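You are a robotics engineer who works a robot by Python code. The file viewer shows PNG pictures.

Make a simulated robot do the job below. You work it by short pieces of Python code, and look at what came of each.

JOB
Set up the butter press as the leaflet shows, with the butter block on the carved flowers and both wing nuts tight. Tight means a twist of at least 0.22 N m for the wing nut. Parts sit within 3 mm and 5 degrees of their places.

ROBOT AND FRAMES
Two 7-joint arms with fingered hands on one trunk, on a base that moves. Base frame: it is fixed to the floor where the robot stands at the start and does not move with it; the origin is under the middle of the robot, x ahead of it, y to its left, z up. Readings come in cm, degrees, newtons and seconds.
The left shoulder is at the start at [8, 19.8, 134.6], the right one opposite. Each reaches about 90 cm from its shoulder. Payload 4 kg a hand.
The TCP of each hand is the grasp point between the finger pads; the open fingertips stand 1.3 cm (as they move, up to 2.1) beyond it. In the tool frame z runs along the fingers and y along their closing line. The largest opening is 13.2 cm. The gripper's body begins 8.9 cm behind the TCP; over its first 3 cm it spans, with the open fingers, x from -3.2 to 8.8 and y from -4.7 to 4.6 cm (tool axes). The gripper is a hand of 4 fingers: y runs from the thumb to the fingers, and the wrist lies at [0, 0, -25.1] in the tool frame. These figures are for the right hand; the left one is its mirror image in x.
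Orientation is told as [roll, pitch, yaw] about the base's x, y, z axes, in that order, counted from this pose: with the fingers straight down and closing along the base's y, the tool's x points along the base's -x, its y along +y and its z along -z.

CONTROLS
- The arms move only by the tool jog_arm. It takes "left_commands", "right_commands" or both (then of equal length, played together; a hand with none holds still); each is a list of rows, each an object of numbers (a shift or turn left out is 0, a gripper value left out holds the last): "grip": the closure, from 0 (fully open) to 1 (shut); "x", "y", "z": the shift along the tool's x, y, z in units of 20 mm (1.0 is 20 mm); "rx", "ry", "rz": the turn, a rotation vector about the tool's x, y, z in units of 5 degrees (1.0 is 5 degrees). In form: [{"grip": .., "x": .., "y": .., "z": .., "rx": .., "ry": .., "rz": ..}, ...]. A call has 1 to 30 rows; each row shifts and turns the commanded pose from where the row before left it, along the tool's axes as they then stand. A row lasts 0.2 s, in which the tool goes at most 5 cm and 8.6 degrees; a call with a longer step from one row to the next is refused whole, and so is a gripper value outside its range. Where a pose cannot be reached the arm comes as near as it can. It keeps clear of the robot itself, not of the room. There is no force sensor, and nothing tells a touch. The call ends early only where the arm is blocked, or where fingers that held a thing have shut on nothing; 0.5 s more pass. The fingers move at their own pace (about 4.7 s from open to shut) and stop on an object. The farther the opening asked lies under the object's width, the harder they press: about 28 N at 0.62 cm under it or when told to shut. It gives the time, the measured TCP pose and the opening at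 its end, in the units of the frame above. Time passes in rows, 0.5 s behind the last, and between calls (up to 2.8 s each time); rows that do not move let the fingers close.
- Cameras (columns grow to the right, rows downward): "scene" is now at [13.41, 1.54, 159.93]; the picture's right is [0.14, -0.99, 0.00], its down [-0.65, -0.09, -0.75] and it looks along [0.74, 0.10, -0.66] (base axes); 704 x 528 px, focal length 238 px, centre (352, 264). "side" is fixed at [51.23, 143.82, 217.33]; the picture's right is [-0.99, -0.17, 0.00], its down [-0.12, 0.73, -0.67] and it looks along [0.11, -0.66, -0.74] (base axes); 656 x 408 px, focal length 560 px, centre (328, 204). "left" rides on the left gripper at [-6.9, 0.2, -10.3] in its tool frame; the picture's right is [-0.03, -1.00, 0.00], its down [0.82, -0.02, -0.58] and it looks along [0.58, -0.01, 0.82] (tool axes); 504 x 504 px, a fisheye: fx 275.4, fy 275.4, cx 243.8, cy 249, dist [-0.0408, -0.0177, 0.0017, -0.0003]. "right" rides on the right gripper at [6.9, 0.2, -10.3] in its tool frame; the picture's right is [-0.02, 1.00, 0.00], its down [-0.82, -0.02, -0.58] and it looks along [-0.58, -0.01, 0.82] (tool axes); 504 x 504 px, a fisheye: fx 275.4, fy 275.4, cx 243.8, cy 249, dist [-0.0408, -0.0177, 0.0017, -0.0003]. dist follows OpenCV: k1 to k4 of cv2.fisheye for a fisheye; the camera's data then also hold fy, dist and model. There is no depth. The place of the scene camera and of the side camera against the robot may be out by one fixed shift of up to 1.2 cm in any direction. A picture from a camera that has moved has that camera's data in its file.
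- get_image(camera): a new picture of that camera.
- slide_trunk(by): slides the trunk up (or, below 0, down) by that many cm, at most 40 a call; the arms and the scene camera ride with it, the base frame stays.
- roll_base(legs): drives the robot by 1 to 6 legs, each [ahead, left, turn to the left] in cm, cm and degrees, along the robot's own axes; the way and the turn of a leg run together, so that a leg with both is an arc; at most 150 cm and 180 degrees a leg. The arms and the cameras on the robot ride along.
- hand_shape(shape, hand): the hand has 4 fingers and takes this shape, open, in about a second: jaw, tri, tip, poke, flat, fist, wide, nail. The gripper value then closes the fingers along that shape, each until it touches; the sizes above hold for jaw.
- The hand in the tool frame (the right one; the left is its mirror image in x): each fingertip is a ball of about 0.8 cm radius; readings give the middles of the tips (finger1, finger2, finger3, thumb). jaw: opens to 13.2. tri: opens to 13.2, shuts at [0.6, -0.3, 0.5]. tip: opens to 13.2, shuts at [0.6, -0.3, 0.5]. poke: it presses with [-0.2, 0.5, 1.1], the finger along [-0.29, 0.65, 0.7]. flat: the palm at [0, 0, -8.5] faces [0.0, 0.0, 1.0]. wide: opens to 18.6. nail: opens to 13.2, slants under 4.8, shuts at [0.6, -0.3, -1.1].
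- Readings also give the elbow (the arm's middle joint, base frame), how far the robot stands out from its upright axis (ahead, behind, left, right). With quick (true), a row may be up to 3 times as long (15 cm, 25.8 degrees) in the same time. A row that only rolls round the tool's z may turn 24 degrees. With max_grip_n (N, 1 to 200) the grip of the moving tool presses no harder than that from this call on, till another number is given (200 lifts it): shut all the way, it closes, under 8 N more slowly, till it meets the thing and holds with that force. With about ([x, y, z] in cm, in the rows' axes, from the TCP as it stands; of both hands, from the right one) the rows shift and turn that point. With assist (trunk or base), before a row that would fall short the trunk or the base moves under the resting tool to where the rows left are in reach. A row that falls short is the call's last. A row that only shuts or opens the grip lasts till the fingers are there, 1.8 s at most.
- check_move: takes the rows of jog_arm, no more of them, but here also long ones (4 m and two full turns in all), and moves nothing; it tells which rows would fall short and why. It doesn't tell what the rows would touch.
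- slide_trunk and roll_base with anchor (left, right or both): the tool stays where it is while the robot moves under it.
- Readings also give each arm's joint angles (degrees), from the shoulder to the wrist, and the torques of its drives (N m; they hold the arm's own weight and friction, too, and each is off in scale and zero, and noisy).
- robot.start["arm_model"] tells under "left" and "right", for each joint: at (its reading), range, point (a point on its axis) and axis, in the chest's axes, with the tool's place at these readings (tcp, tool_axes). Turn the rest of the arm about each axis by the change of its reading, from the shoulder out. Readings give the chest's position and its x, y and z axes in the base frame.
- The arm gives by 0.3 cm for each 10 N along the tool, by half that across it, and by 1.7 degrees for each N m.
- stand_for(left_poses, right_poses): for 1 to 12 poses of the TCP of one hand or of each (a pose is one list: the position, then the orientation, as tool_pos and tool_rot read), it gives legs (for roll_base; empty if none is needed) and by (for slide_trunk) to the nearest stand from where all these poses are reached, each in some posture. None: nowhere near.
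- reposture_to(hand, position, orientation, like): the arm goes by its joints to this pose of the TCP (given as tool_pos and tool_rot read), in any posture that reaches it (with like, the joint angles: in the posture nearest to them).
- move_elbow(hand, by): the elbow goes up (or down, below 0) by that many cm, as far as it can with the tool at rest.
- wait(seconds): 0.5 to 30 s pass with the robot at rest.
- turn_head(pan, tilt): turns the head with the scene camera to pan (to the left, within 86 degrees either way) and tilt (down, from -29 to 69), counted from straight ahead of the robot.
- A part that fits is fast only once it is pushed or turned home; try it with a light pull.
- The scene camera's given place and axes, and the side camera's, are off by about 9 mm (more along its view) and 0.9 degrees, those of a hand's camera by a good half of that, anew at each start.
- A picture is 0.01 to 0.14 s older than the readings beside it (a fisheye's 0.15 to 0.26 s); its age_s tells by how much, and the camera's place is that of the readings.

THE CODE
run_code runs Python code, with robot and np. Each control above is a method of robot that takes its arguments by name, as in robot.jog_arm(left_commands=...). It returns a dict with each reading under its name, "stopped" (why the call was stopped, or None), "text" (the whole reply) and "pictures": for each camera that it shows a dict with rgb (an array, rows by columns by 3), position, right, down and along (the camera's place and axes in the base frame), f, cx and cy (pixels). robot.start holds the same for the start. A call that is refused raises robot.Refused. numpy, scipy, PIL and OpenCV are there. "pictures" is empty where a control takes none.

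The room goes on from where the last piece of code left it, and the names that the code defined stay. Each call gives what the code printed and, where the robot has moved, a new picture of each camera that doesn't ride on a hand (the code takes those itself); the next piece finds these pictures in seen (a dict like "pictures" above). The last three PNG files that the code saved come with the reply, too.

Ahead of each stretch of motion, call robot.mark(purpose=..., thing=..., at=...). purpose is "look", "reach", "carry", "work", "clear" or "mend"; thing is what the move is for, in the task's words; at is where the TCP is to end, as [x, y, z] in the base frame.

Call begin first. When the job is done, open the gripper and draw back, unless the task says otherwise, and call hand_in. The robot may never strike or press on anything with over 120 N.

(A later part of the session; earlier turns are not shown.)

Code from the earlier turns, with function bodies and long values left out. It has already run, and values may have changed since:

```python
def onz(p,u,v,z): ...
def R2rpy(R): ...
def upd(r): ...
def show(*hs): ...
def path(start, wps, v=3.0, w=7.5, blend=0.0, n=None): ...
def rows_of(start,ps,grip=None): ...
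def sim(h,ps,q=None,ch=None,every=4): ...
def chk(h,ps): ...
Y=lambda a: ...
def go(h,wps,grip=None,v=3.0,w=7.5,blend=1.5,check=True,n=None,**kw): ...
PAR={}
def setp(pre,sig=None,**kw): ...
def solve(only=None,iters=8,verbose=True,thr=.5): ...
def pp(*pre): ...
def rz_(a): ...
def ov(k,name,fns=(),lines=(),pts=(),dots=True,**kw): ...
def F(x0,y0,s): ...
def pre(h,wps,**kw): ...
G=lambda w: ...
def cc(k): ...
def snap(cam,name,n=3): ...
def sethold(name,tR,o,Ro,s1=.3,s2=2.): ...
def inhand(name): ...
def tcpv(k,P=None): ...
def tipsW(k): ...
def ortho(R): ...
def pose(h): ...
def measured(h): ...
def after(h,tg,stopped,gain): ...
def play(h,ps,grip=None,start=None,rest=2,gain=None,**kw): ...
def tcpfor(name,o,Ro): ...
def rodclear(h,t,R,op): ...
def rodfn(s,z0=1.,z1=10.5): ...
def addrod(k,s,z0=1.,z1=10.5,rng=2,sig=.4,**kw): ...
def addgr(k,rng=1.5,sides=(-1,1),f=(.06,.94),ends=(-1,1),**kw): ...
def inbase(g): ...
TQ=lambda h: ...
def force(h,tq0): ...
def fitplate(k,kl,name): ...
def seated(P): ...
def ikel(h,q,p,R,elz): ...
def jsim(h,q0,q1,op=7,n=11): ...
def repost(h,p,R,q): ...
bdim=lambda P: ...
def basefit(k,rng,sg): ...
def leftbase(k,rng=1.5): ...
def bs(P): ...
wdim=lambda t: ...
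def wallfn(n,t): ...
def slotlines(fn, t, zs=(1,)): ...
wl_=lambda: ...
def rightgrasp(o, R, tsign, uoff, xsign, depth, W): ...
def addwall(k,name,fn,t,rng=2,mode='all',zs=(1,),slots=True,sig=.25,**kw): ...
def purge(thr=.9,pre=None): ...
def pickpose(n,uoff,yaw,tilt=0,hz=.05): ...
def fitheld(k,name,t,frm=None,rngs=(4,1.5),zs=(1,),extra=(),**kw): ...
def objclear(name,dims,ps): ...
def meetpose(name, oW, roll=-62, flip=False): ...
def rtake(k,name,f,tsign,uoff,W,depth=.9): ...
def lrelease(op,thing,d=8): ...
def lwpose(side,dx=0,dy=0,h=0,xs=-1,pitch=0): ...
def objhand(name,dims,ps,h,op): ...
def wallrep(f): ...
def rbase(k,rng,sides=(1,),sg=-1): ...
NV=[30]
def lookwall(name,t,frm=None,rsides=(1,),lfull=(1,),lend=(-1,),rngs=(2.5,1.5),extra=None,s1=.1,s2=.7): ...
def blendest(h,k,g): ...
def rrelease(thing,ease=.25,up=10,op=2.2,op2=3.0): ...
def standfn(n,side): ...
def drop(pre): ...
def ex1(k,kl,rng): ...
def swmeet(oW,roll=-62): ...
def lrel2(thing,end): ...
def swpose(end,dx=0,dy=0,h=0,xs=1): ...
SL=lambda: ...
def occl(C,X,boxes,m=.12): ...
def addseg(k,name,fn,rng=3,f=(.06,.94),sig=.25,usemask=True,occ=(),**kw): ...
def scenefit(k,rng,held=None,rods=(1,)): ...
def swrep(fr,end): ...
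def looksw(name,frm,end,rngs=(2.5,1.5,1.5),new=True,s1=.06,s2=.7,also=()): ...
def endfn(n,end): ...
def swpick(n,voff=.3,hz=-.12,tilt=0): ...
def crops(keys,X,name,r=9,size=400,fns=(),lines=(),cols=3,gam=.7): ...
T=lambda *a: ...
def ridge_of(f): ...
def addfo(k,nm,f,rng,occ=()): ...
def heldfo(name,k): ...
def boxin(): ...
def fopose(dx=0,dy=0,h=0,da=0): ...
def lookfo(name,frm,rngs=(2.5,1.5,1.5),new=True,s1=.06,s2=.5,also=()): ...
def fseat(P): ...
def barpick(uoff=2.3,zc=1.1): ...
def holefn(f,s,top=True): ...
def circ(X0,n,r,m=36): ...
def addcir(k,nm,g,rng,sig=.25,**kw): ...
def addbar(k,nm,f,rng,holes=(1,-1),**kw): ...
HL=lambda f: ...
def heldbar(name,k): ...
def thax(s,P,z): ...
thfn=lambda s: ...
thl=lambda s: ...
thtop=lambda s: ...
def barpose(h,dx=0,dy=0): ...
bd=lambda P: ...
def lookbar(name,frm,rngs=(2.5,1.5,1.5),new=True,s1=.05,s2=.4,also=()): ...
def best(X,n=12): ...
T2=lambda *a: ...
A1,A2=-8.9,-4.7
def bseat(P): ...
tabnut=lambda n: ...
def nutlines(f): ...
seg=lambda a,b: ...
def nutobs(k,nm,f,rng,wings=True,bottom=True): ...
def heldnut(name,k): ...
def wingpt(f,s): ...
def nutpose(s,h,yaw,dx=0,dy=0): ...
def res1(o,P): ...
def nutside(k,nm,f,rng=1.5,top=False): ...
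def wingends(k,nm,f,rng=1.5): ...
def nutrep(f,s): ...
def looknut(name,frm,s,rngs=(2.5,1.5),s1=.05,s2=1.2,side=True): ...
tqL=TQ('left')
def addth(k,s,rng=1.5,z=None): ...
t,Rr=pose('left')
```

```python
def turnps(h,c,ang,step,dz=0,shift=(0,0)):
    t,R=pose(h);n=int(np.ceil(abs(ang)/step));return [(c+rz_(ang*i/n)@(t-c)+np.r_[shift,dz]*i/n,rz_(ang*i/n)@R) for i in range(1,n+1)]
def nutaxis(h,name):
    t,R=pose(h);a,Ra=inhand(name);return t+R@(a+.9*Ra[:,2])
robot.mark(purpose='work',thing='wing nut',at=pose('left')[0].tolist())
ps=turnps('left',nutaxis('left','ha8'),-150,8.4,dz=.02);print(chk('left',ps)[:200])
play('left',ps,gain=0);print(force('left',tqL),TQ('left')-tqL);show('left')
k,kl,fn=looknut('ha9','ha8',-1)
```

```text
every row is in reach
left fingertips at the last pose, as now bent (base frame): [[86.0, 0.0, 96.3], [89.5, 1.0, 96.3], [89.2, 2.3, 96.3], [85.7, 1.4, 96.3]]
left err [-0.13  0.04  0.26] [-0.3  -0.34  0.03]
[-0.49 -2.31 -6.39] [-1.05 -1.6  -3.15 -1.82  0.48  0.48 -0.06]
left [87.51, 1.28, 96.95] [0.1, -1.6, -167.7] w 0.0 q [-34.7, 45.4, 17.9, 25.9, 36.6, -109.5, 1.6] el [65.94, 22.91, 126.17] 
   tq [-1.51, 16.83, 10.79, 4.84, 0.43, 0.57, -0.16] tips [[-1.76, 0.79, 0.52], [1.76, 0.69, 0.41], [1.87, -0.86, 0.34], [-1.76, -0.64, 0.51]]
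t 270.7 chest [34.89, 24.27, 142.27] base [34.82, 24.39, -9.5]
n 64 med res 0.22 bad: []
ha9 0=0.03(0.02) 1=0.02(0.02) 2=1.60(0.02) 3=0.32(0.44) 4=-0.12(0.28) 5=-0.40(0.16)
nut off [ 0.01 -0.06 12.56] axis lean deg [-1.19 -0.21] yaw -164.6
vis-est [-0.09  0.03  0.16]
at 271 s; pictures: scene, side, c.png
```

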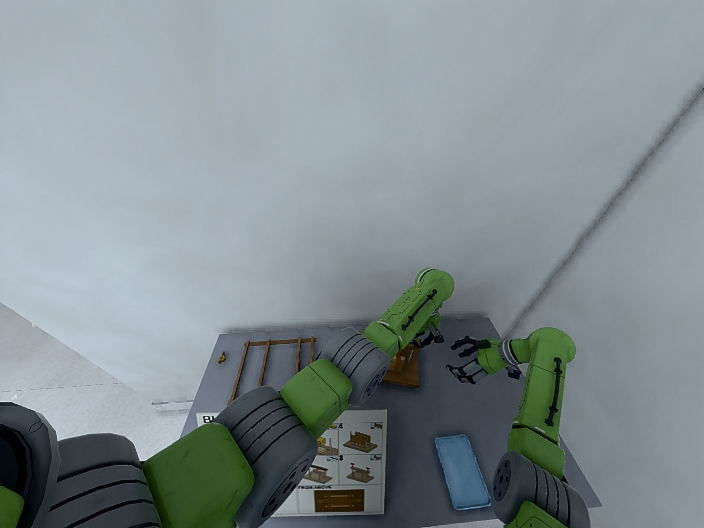

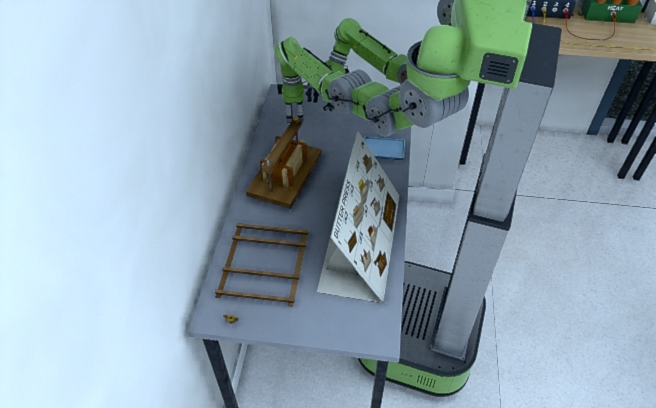

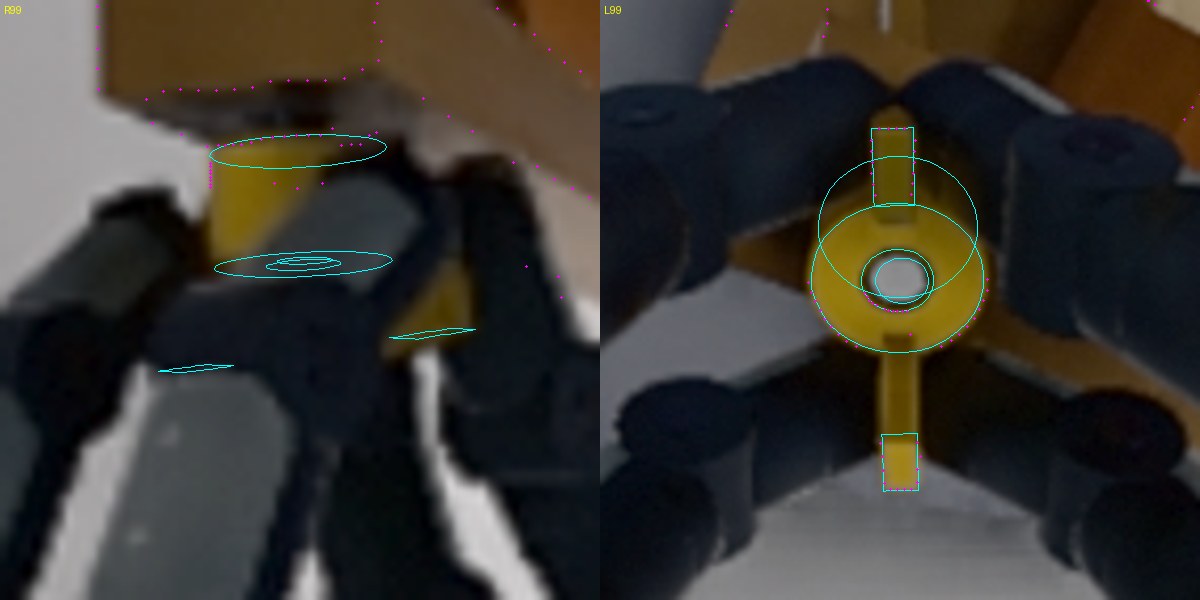

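```python
ps=turnps('left',nutaxis('left','ha9'),-160,8.4,dz=.07,shift=(0,.02));print(chk('left',ps)[:100])
play('left',ps,gain=0);print(force('left',tqL),TQ('left')-tqL);show('left')
k,kl,fn=looknut('ha10','ha9',-1)
```

```text
every row is in reach
left fingertips at the last pose, as now bent (base frame): [[88.6, 2.8, 96.3]
left err [-0.12  0.06  0.14] [-0.01  0.13 -0.03]
[-1.23 -1.32 -3.75] [-0.83 -1.62 -2.33 -0.95  0.52  0.25  0.02]
left [87.46, 1.24, 96.91] [-0.2, -1.7, 32.2] w 0.0 q [-36.1, 45.4, 8.6, 40.2, 36.0, -114.4, -154.6] el [65.03, 22.92, 123.76] 
   tq [-1.29, 16.81, 11.61, 5.71, 0.47, 0.34, -0.08] tips [[-1.76, 0.79, 0.52], [1.76, 0.69, 0.41], [1.87, -0.86, 0.34], [-1.89, -0.63, 0.5]]
t 275.1 chest [34.93, 24.23, 142.27] base [34.82, 24.39, -9.6]
n 58 med res 0.26 bad: []
ha10 0=-0.03(0.02) 1=0.03(0.01) 2=1.55(0.02) 3=-0.67(0.39) 4=-0.45(0.30) 5=-0.12(0.19)
nut off [ 0.05  0.   12.64] axis lean deg [ 0.9  -0.17] yaw 35.7
vis-est [-0.05  0.03  0.12]
at 275 s; pictures: scene, side, c.png
```

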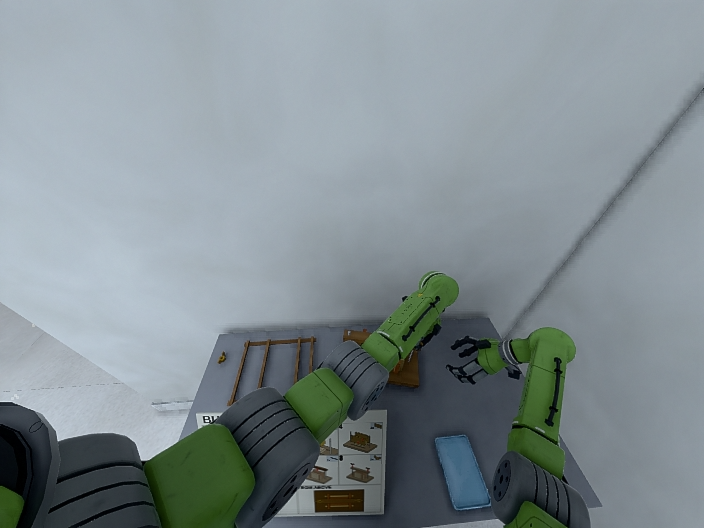

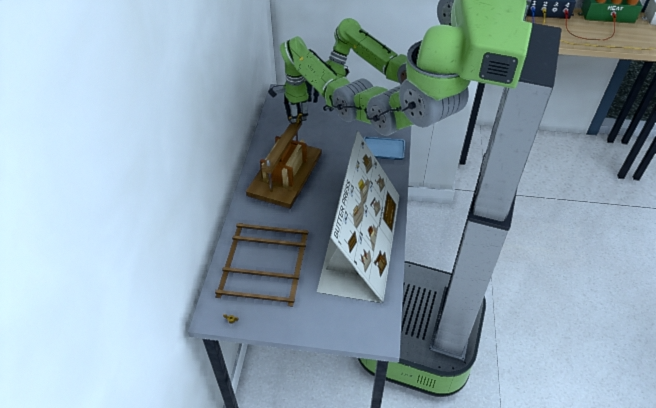

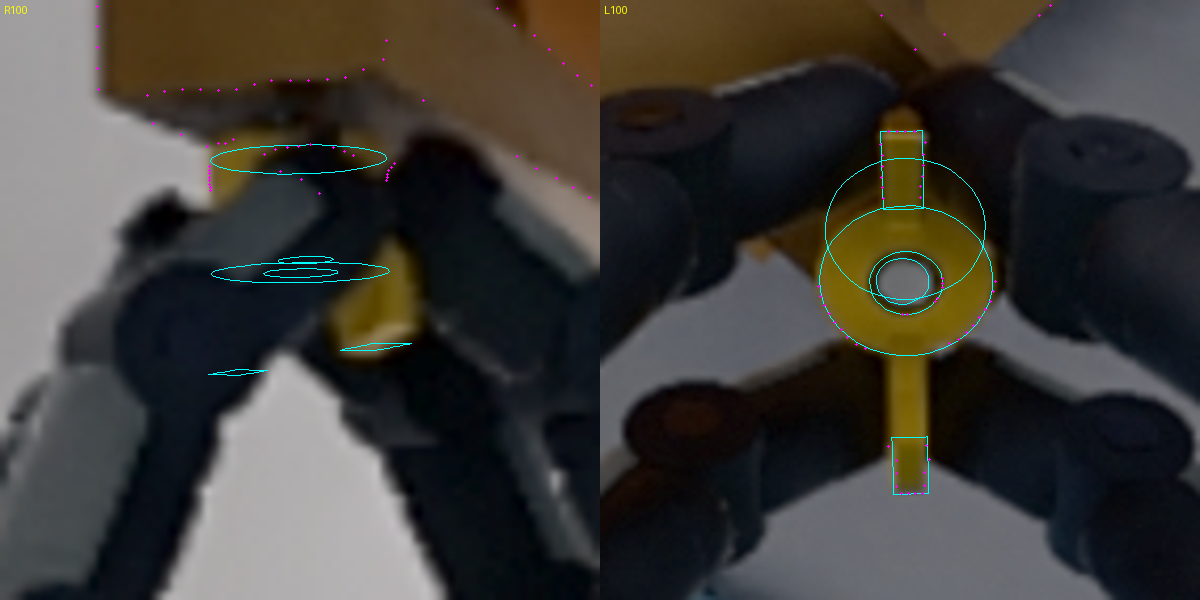

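```python
t,Rr=pose('left');tq1=TQ('left')
go('left',[(t+[0,0,.42],Rr,.21)],blend=0);print(force('left',tq1),force('left',tqL),TQ('left')-tq1)
k,kl,fn=looknut('ha11','ha10',-1,side=False)
```

```text
left err [-0.06  0.09 -0.25] [0.01 0.16 0.02]
[-1.19  1.87  4.93] [-2.44  0.57  1.2 ] [-0.28  2.85  1.43  0.64 -0.24 -0.44 -0.05]
n 55 med res 0.26 bad: [(('R101', 'bb(2, 0, 1)'), 1.2)]
ha11 0=-0.06(0.03) 1=0.02(0.02) 2=1.60(0.03) 3=0.44(0.45) 4=-1.01(0.36) 5=0.37(0.17)
nut off [ 0.1   0.02 12.65] axis lean deg [-0.08 -0.36] yaw 34.9
vis-est [-0.03  0.04 -0.24]
at 276 s; pictures: scene, side, c.png
```

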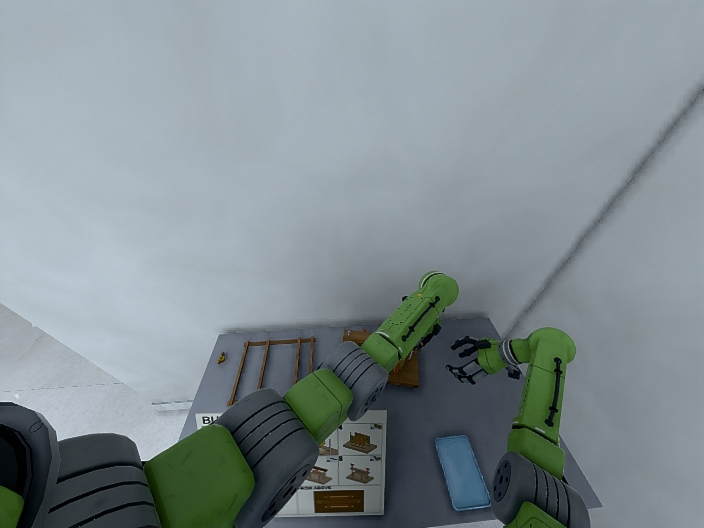

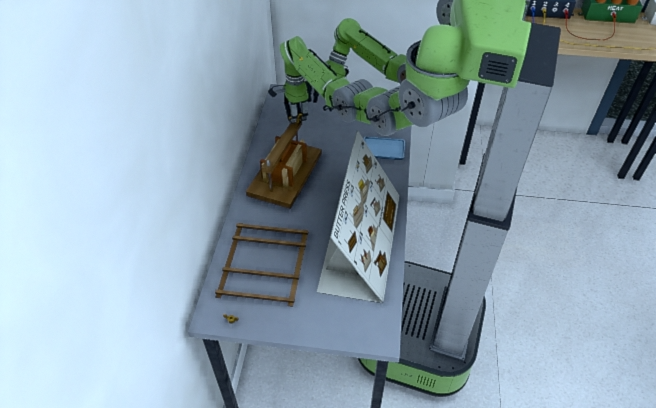

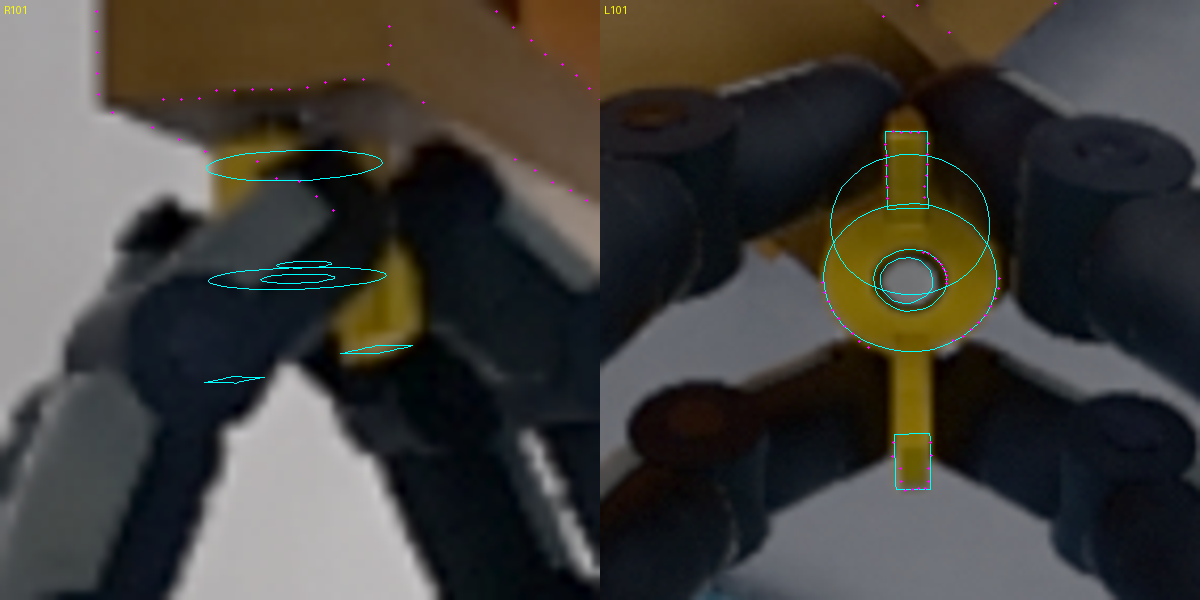

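```python
t,Rr=pose('left');robot.mark(purpose='clear',thing='wing nut',at=(t+[0,0,5]).tolist())
ps=path((t,Rr),[(t+[0,0,5],Rr,1.3)]);rows=[{'grip':G(2.2)},{'x':0.}]+rows_of((t,Rr),ps)
r=upd(robot.jog_arm(left_commands=rows));after('left',ps[-1],r['stopped'],.3)
f2=tabnut('n2');tn=f2(PAR)[0]+[0,0,2.1];Rn=Y(PAR['n2.a']+180)
wl=[(np.array([86,12,104.]),Y(55)),(np.array([86,45,102.]),Y(125)),(tn+[-2,-5,11],Y(165)),(tn+[0,0,4.5],Rn)]
ps=path(pose('left'),wl,v=3.8,w=8.2,blend=1.5);sim('left',ps+[(tn,Rn)],every=3);pre('left',wl+[(tn,Rn)]);print(min(rodclear('left',*p,2.2) for p in ps));print(chk('left',ps+[(tn,Rn)])[:300])
```

```text
left err [-0.26  0.02  0.02] [ 0.01  0.06 -0.19]
0 [ 87.   5. 103.] [-0. -1. 40.] q [ -33.   33.   26.   48.   49. -135. -137.] e0.00 el [ 64.  25. 123.] wr [ 87.   5. 128.]
3 [ 86.  16. 104.] [-0. -0. 63.] q [ -24.   10.   48.   57.   63. -151. -111.] e0.00 el [ 61.  32. 120.] wr [ 86.  16. 129.]
6 [ 86.  27. 103.] [ 0.  0. 87.] q [ -11.   -6.   59.   62.   65. -154.  -97.] e0.00 el [ 59.  37. 119.] wr [ 86.  27. 128.]
9 [ 86.  38. 102.] [  0.   0. 111.] q [   4.  -13.   64.   64.   65. -153.  -89.] e0.00 el [ 57.  41. 118.] wr [ 86.  38. 128.]
12 [ 87.  49. 100.] [  0.   0. 133.] q [  19.  -10.   57.   64.   59. -147.  -87.] e0.00 el [ 58.  44. 117.] wr [ 87.  49. 125.]
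15 [89. 59. 96.] [  0.   0. 153.] q [  31.    4.   43.   58.   48. -132.  -90.] e0.00 el [ 60.  48. 117.] wr [ 89.  59. 121.]
18 [91. 68. 89.] [  0.   0. 171.] q [  39.   23.   23.   44.   36. -110.  -93.] e0.00 el [ 64.  53. 118.] wr [ 91.  68. 114.]
20 [92. 70. 82.] [  0.   0. 175.] q [  40.   46.   -1.   24.   24.  -82. -102.] e0.01 el [ 68.  56. 121.] wr [ 92.  70. 107.]
left         27 q [  40.   46.   -1.   24.   24.  -82. -102.] maxerr 0.01 minclear 4.0 end 7.0 el [ 68.  56. 121.]
4.704166843253283
every row is in reach
left fingertips at the last pose, as now bent (base frame): [[89.7, 68.1, 81.1], [93.3, 67.8, 81.1], [93.6, 71.6, 81.1], [89.9, 71.9, 81.1]]
at 279 s; pictures: scene, side
```

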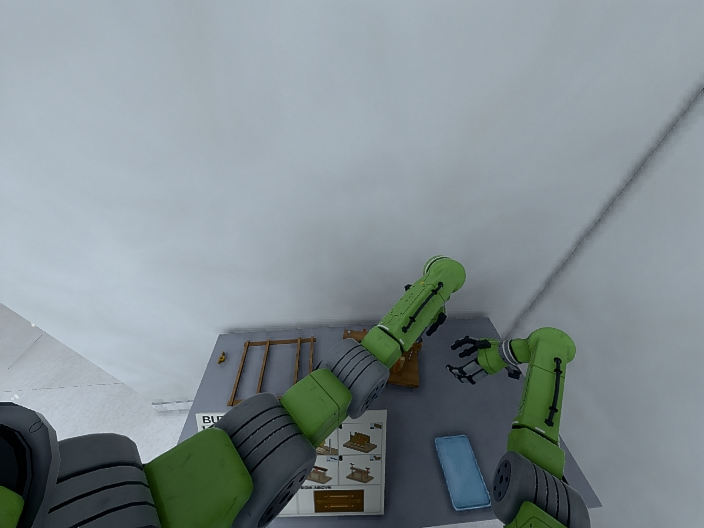

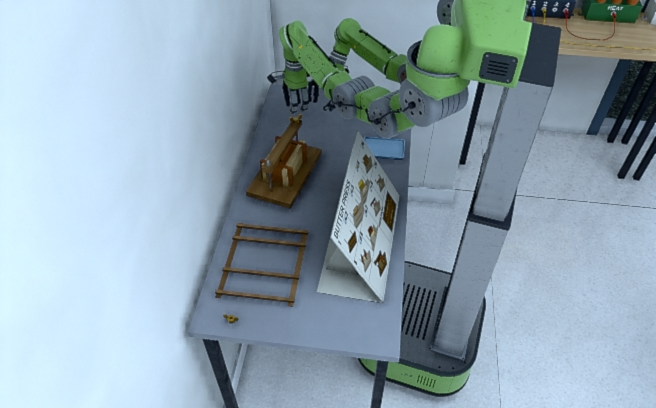

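```python
robot.mark(purpose='reach',thing='wing nut',at=tn.tolist())
play('left',ps,grip=G(2.6));show('left')
NV[0]+=1;k,kl='R%d'%NV[0],'L%d'%NV[0];snap('right',k);snap('left',kl)
def rodnut(n,s): return lambda P:(thax(s,P,P[n+'.h'])+[P[n+'.x'],P[n+'.y'],0],rz_(P[n+'.a']))
setp('na',h=(12.5,.2),a=(35.5,3),x=(0,.03),y=(0,.03));fa=rodnut('na',-1)
for rng in(2.5,1.5):
    scenefit(k,rng);nutside(k,'na',fa,rng);solve(['na','v_'+k],iters=5,thr=1.1)
pp('na')
crops([k],thax(-1,PAR,13.3),'c.png',r=3.3,size=800,cols=1,lines=nutlines(fa)+thl(-1)[:1])
ov(kl,'a.png',lines=nutlines(f2),box=(170,130,330,290),s=6,gam=.8)
```

```text
left err [ 0.02 -0.14 -0.31] [-0.5  -0.04 -0.14]
left [91.72, 69.88, 86.15] [0.4, 0.0, 175.2] w 2.63 q [40.3, 30.7, 19.5, 30.2, 29.7, -96.4, -96.6] el [65.86, 55.0, 120.0] 
   tq [-0.29, 16.99, 12.43, 5.93, -0.07, 0.01, -0.11] tips [[-1.84, 2.13, 0.55], [1.84, 2.02, 0.5], [1.83, -2.09, 0.49], [-1.88, -2.14, 0.51]]
t 284.1 chest [34.79, 24.35, 142.42] base [34.82, 24.39, -9.6]
n 29 med res 0.24 bad: [(('R102', 'w2(1, 0, 0)'), 1.9), (('R102', 'e2(0, 0, 1)'), 1.7)]
n 29 med res 0.24 bad: []
na h=12.48(0.02) a=35.47(2.99) x=0.03(0.02) y=-0.02(0.03)
at 284 s; pictures: scene, side, c.png, a.png
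```

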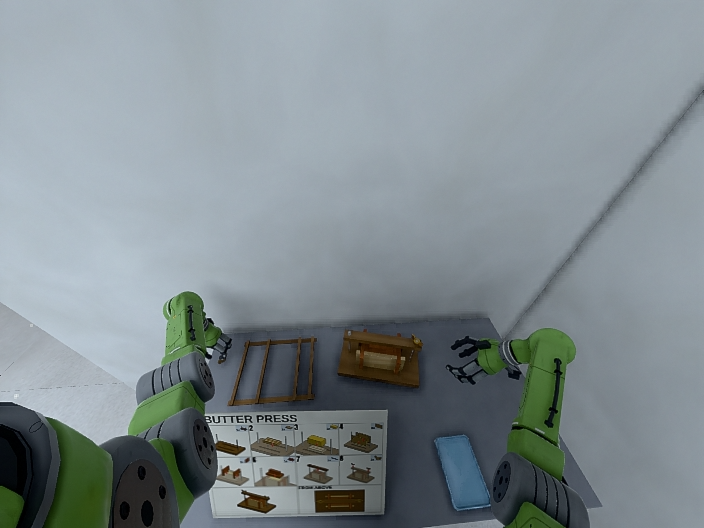

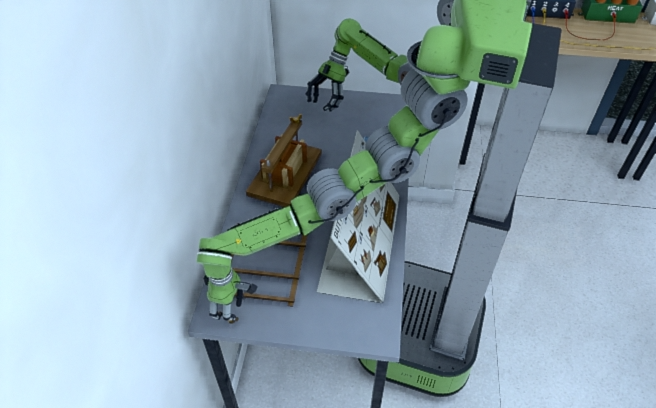

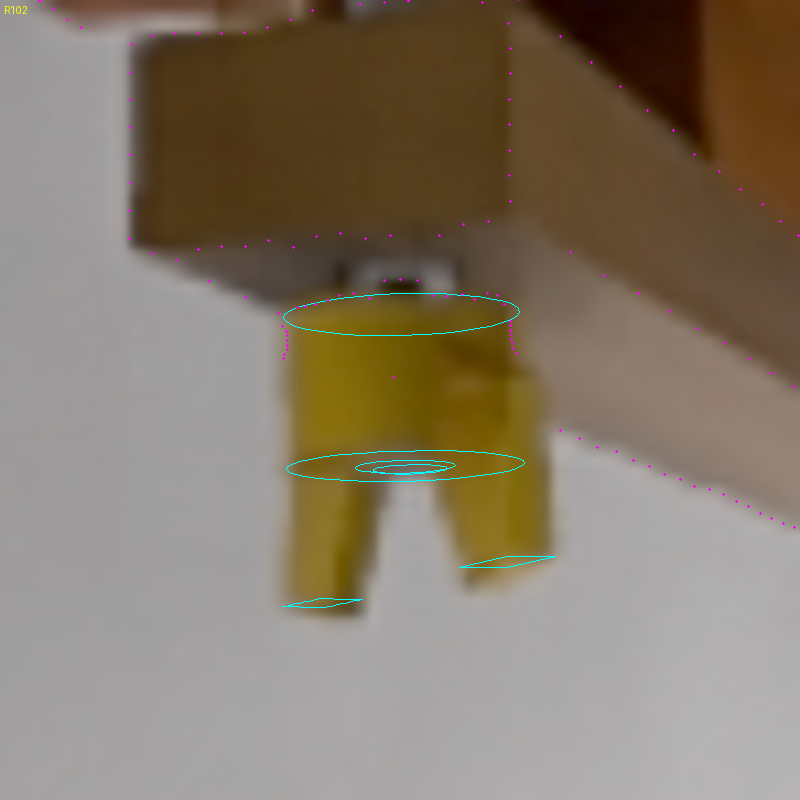

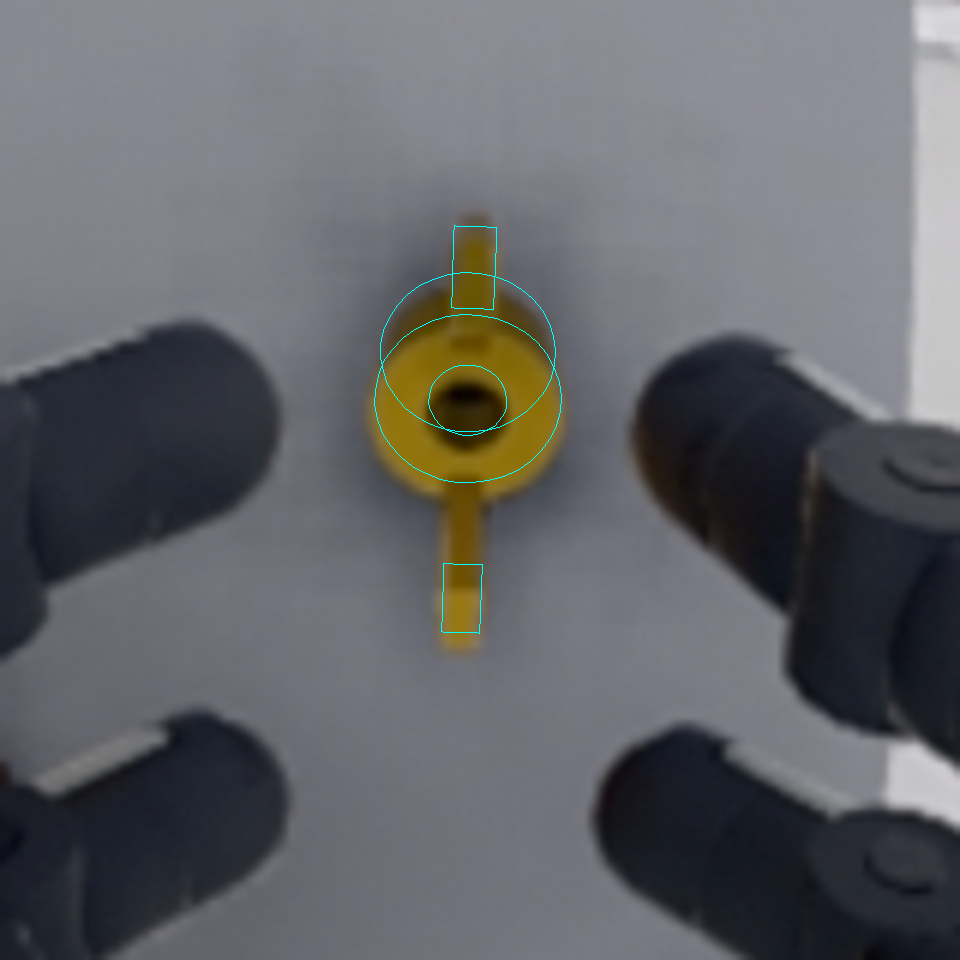

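```python
FF=F(170,130,6);X=onz(cc(kl),*FF(466,416),PAR['tab.z']+PAR['nut.H']);setp('n2',x=(X[0],.3),y=(X[1],.3),a=(A2+180,3))
for rng in(2,1.5): nutobs(kl,'n2',f2,rng);solve(['n2','v_'+kl],iters=5)
pp('n2');blendest('left',kl,.8)
tn=f2(PAR)[0]+[0,0,2.1];Rn=Y(PAR['n2.a'])
go('left',[(tn,Rn,1.1)],grip=G(2.0),blend=0)
NV[0]+=1;kl='L%d'%NV[0];snap('left',kl)
for rng in(3,1.5): nutobs(kl,'n2',f2,rng);wingends(kl,'n2',f2);solve(['v_'+kl,'n2','v_L%d'%(NV[0]-1)],iters=5)
o,R=f2(PAR);tw=(tipsW(kl)-o)@R;print(tw,tw.mean(0))
ov(kl,'a.png',lines=nutlines(f2),box=(170,150,330,310),s=6,gam=.8);show('left')
```

```text
n 7 med res 0.18 bad: [(('L102', 'n2w1-1'), 0.7)]
n 7 med res 0.18 bad: [(('L102', 'n2w1-1'), 0.6)]
n2 x=91.82(0.06) y=69.92(0.06) a=175.46(0.24)
left err [-0.01  0.01 -0.16] [-0.1   0.08 -0.27]
n 14 med res 0.31 bad: [(('L102', 'n2w1-1'), 0.7), (('L103', 'n2w1-1'), 0.5), (('L103', 'n2we-1'), 0.5)]
n 16 med res 0.29 bad: [(('L102', 'n2w1-1'), 0.7), (('L103', 'n2hub'), 0.5), (('L103', 'n2w1-1'), 0.6), (('L103', 'n2w11'), 0.7), (('L103', 'n2we-1'), 0.6)]
[[ 1.66  1.67  1.41]
 [-2.03  1.71  1.35]
 [-2.07 -1.82  1.44]
 [ 1.75 -1.77  1.41]] [-0.17 -0.05  1.4 ]
left [91.87, 70.02, 81.82] [0.1, -0.1, 175.2] w 2.03 q [40.1, 43.7, 3.4, 21.6, 23.3, -81.1, -102.4] el [68.18, 56.01, 121.31] 
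   tq [-0.48, 17.29, 11.78, 5.67, -0.03, -0.01, -0.06] tips [[-1.82, 1.67, 0.48], [1.87, 1.73, 0.54], [1.92, -1.8, 0.45], [-1.9, -1.77, 0.48]]
t 285.6 chest [34.82, 24.38, 142.42] base [34.82, 24.39, -9.6]
at 286 s; pictures: scene, side, a.png
```

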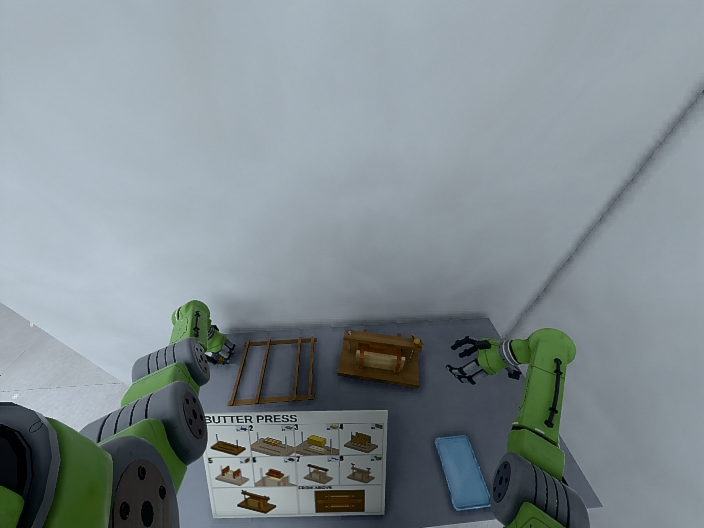

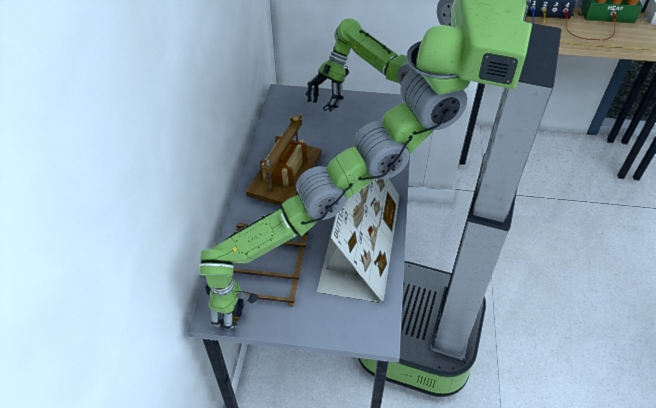

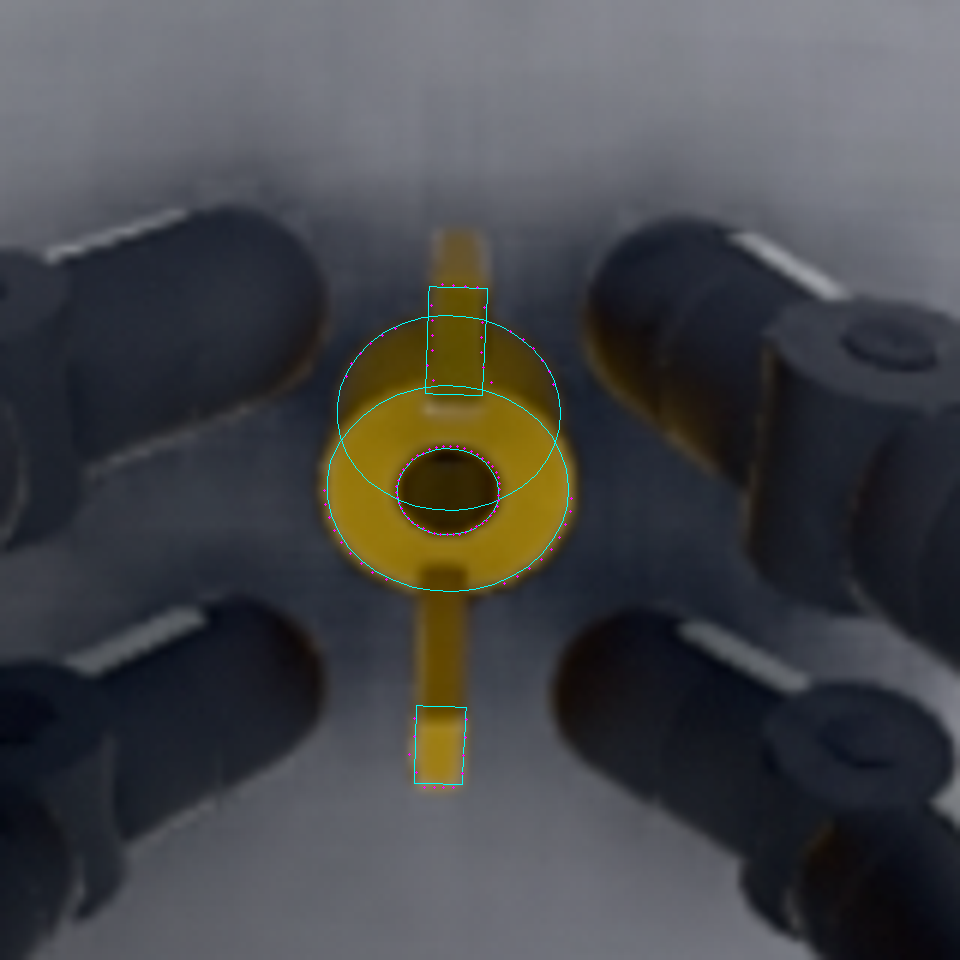

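```python
t,Rr=pose('left');e=tw.mean(0);tg=(t-.75*(e[0]*R[:,0]+e[1]*R[:,1]),Rr)
rows=rows_of((t,Rr),[tg],G(1.4))+[{'x':0.},{'grip':1.},{'x':0.}]
r=upd(robot.jog_arm(left_commands=rows,max_grip_n=16));after('left',tg,r['stopped'],0)
tt,RR=tcpv(kl);sethold('hb0',(tt-e[0]*R[:,0]-e[1]*R[:,1],RR),o,R)
t,Rr=pose('left');robot.mark(purpose='carry',thing='wing nut',at=thax(1,PAR,14.5).tolist())
go('left',[(t+[0,0,2.],Rr,.7)],blend=0);show('left')
NV[0]+=1;kl='L%d'%NV[0];snap('left',kl);a,Ra=inhand('hb0');tt,R=tcpv(kl);sethold('hb1',(tt,R),tt+R@a,R@Ra,.08,4.);fn=heldnut('hb1',kl)
for rng in(3,2,1.5): nutobs(kl,'hb1',fn,rng,bottom=False);wingends(kl,'hb1',fn,rng);solve(['hb1'],iters=5)
pp('hb0','hb1');o,R=fn(PAR);print((tipsW(kl)-o)@R)
ov(kl,'a.png',lines=nutlines(fn),box=(170,150,330,310),s=6,gam=.8)
```

```text
left err [ 0.08  0.07 -0.26] [-0.06  0.08 -0.24]
left err [ 0.13  0.05 -0.16] [-0.15 -0.01 -0.26]
left [91.74, 70.01, 83.86] [0.1, 0.0, 175.2] w 0.34 q [40.1, 35.8, 13.1, 26.3, 26.4, -89.2, -99.3] el [66.91, 55.19, 120.4] 
   tq [-0.55, 17.73, 11.95, 5.72, -0.03, -0.07, -0.06] tips [[-1.8, 0.73, 0.51], [1.8, 0.89, 0.31], [1.78, -0.72, 0.35], [-1.94, -0.71, 0.36]]
t 288.6 chest [34.82, 24.39, 142.42] base [34.82, 24.39, -9.6]
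n 4 med res 0.25 bad: []
n 8 med res 0.27 bad: []
n 8 med res 0.27 bad: []
hb0 0=0.02(9.00) 1=-0.04(9.00) 2=1.89(9.00) 3=0.00(9.00) 4=0.00(9.00) 5=0.00(9.00)
hb1 0=-0.01(0.04) 1=0.03(0.02) 2=1.79(0.05) 3=0.92(0.49) 4=1.55(0.46) 5=0.13(0.17)
[[ 1.75  0.69  1.34]
 [-1.85  0.83  1.44]
 [-1.82 -0.78  1.37]
 [ 1.9  -0.75  1.47]]
at 289 s; pictures: scene, side, a.png
```

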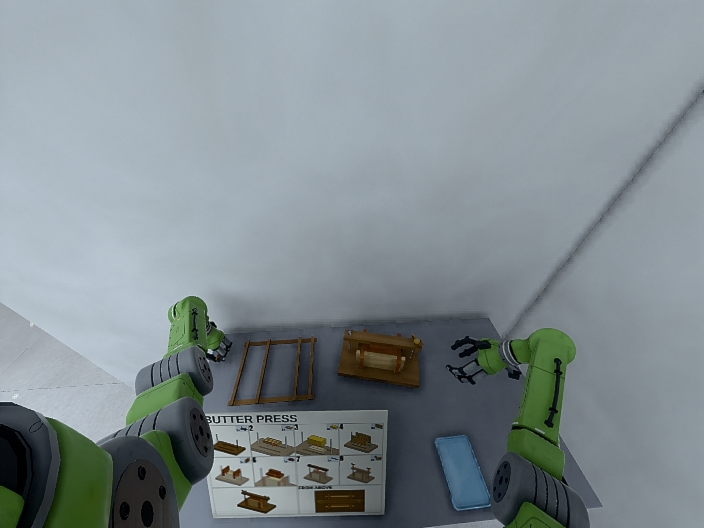

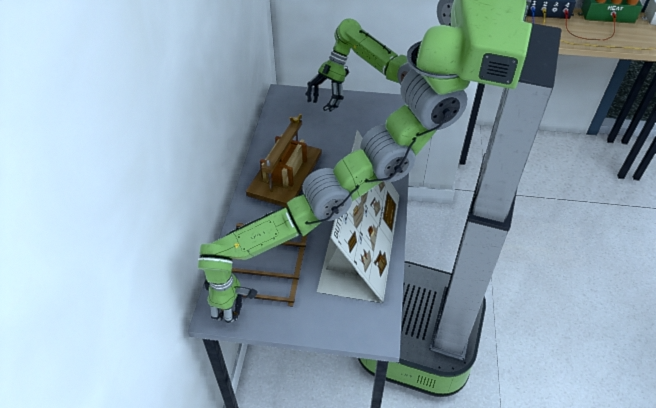

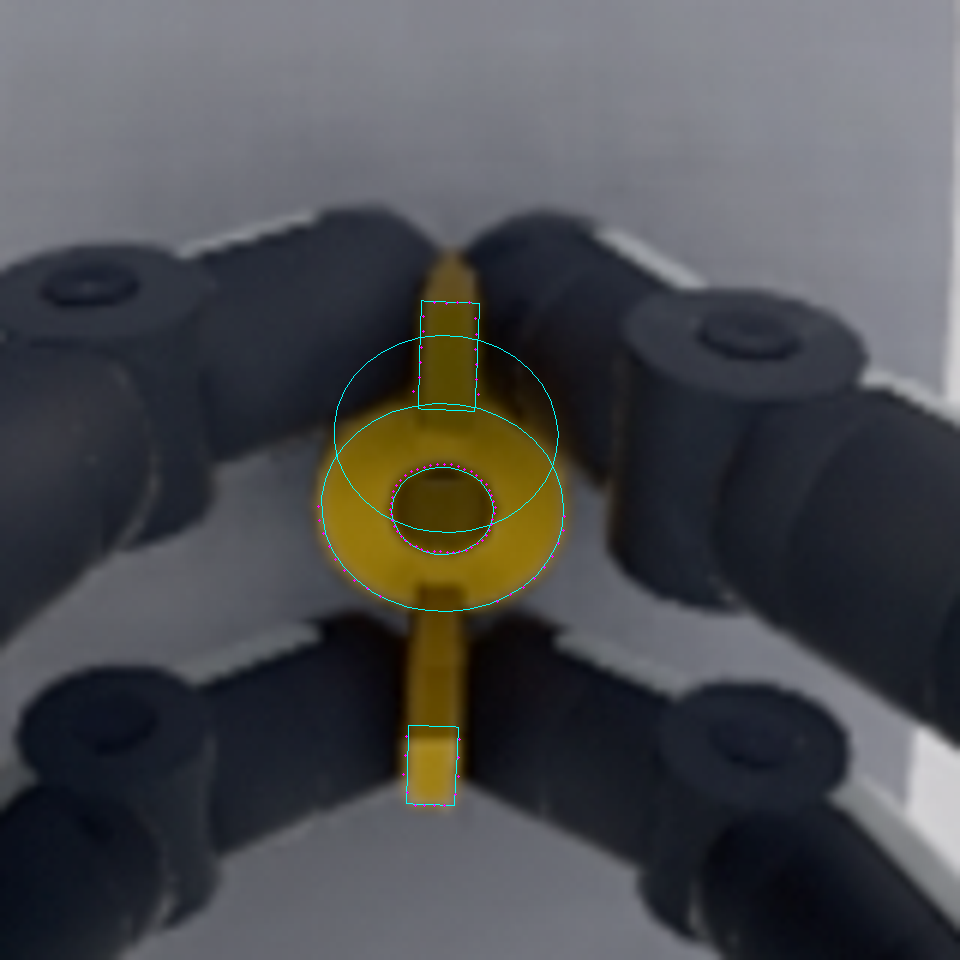

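```python
tg=tcpfor('hb1',*nutpose(1,14.45,-5));t,Rr=pose('left');print(tg[0],R2rpy(tg[1]))
wl=[(t+[-1,-2,6],Y(188)),(np.array([88,52,99.]),Y(255)),(np.array([89,33,102.]),Y(320)),(tg[0]+[0,.8,2.5],tg[1]),tg+(1.3,)]
ps=path(pose('left'),wl,v=3.8,w=8.2,blend=1.5);q=sim('left',ps,every=4);pre('left',wl);print(min(rodclear('left',*p,0) for p in ps[:-3]));assert q[6]<163
go('left',wl,v=3.8,w=8.2);show('left')
k,kl,fn=looknut('hb2','hb1',1)
ov(kl,'a.png',[bseat],lines=nutlines(fn)+thl(1)[:1],s=2,gam=.8)
```

```text
[91.6  22.74 98.99] [ 0.97 -1.61 -4.64]
0 [91. 69. 87.] [   0.    0. -177.] q [  39.   25.   26.   32.   31. -100.  -86.] e0.00 el [ 65.  54. 120.] wr [ 91.  69. 112.]
4 [90. 62. 93.] [   0.    0. -146.] q [  33.    5.   51.   40.   40. -118.  -40.] e0.00 el [ 62.  49. 119.] wr [ 90.  62. 119.]
8 [88. 54. 98.] [   0.    0. -115.] q [  25.   -9.   70.   41.   44. -126.    4.] e0.00 el [ 59.  46. 121.] wr [ 88.  54. 123.]
12 [ 88.  46. 100.] [  0.   0. -83.] q [  13.  -16.   82.   36.   45. -127.   48.] e0.00 el [ 58.  43. 123.] wr [ 88.  46. 125.]
16 [ 89.  36. 101.] [  0.  -0. -51.] q [   1.  -15.   88.   27.   43. -124.   90.] e0.00 el [ 58.  41. 125.] wr [ 89.  36. 127.]
20 [ 90.  28. 102.] [  1.  -1. -20.] q [  -9.   -4.   85.   16.   39. -119.  129.] e0.00 el [ 61.  37. 127.] wr [ 90.  27. 127.]
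24 [92. 23. 99.] [ 1. -2. -5.] q [ -15.    6.   75.   11.   35. -111.  145.] e0.00 el [ 63.  35. 127.] wr [ 91.  22. 124.]
left         27 q [ -15.    6.   75.   11.   34. -111.  145.] maxerr 0.00 minclear 5.4 end 12.5 el [ 63.  35. 127.]
3.6904427006133695
left err [ 0.15 -0.02 -0.27] [ 0.11  0.01 -0.15]
left [91.69, 22.71, 98.69] [1.0, -1.5, -4.8] w 0.32 q [-14.6, 5.3, 74.9, 12.8, 35.1, -112.0, 145.7] el [62.45, 34.86, 126.13] 
   tq [-0.13, 13.74, 14.01, 6.76, 0.04, -0.01, -0.11] tips [[-1.8, 0.73, 0.51], [1.8, 0.89, 0.31], [1.78, -0.72, 0.35], [-1.9, -0.74, 0.41]]
t 294.7 chest [34.94, 24.23, 142.03] base [34.82, 24.39, -9.6]
n 68 med res 0.21 bad: []
hb2 0=-0.09(0.02) 1=0.02(0.01) 2=1.70(0.02) 3=-0.09(0.43) 4=-0.35(0.29) 5=0.56(0.16)
nut off [ 0.16 -0.28 14.31] axis lean deg [-0.25 -0.1 ] yaw -5.7
vis-est [-0.01 -0.25 -0.06]
at 295 s; pictures: scene, side, c.png, a.png
```

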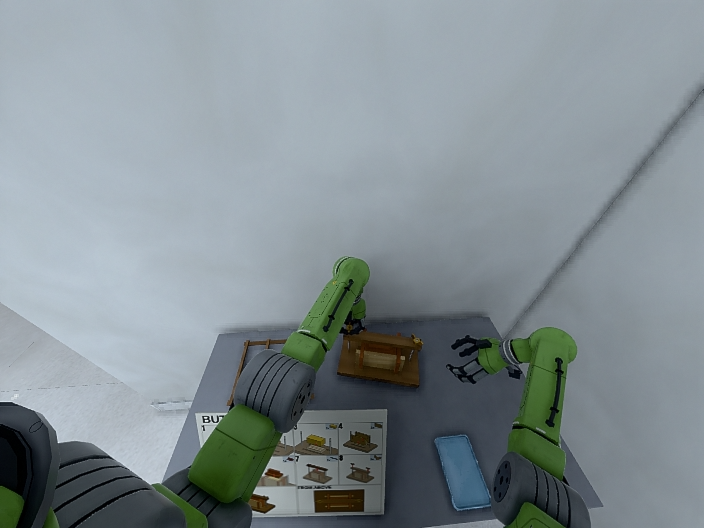

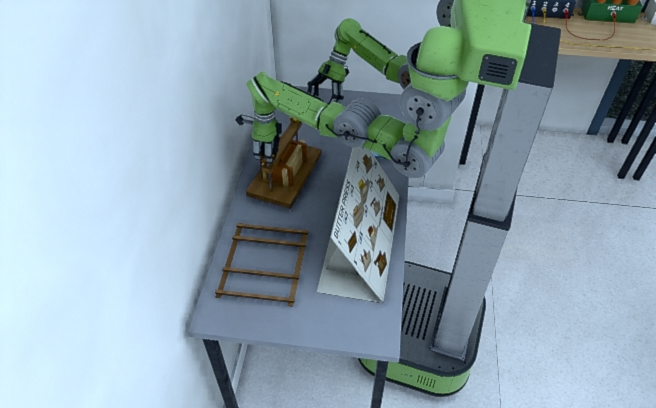

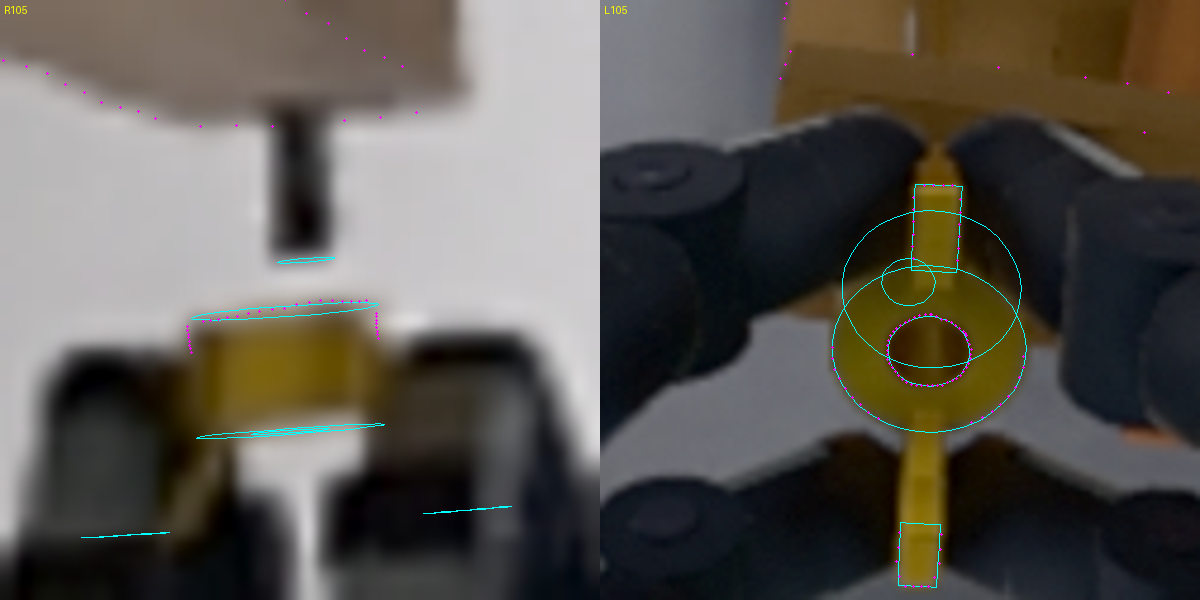

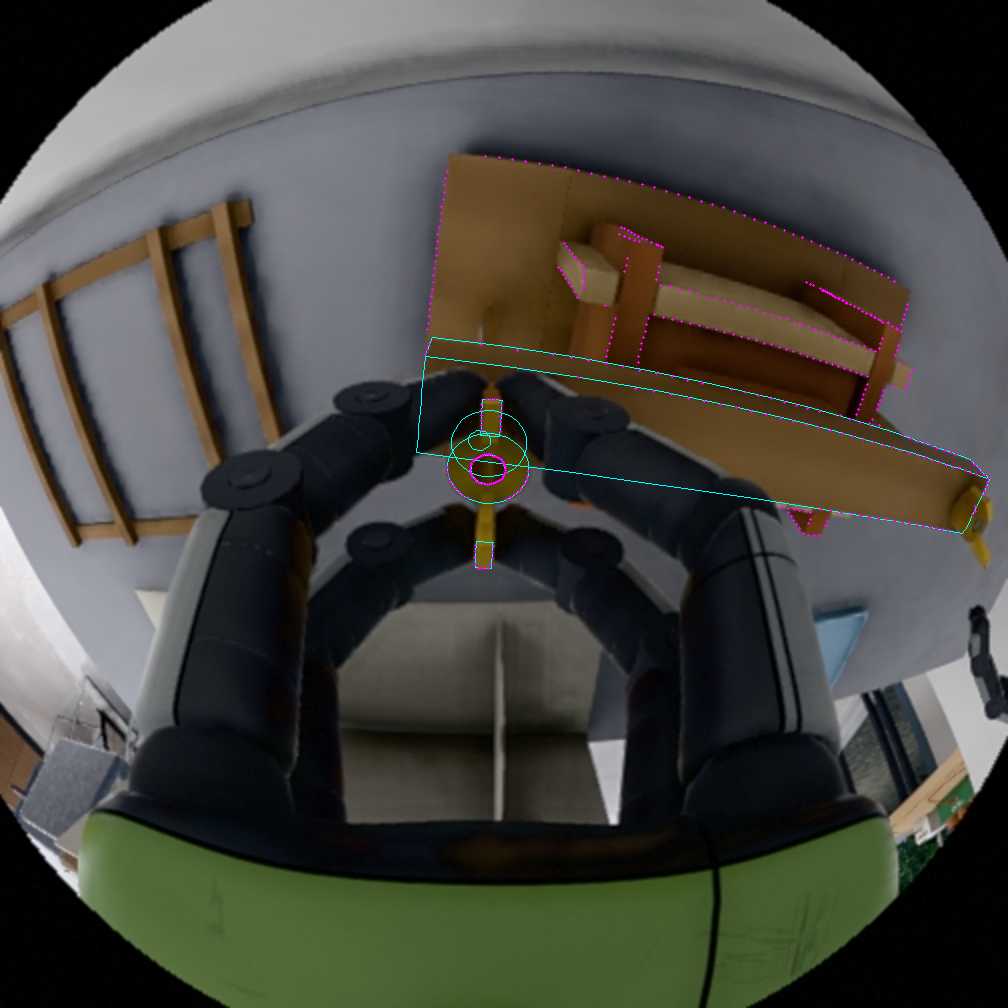

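```python
def nudge(h,f,s,hgt,g=.75,v=.3):
    o,R=f(PAR)[:2];e=o-thax(s,PAR,hgt);t,Rr=pose(h);return (t-e*[g,g,1],Rr,v)
tqL=TQ('left')
go('left',[nudge('left',fn,1,13.95,v=.25)],blend=0);print(force('left',tqL))
k,kl,fn=looknut('hb3','hb2',1)
```

```text
left err [-0.07 -0.   -0.02] [ 0.03  0.06 -0.05]
[ 0.22 -0.01 -0.57]
n 67 med res 0.25 bad: []
hb3 0=-0.12(0.02) 1=0.02(0.01) 2=1.65(0.02) 3=-0.12(0.43) 4=-0.25(0.29) 5=-0.01(0.16)
nut off [ 0.07  0.12 13.94] axis lean deg [-0.52 -0.27] yaw -5.7
vis-est [-0.01 -0.06 -0.12]
at 296 s; pictures: scene, side, c.png
```

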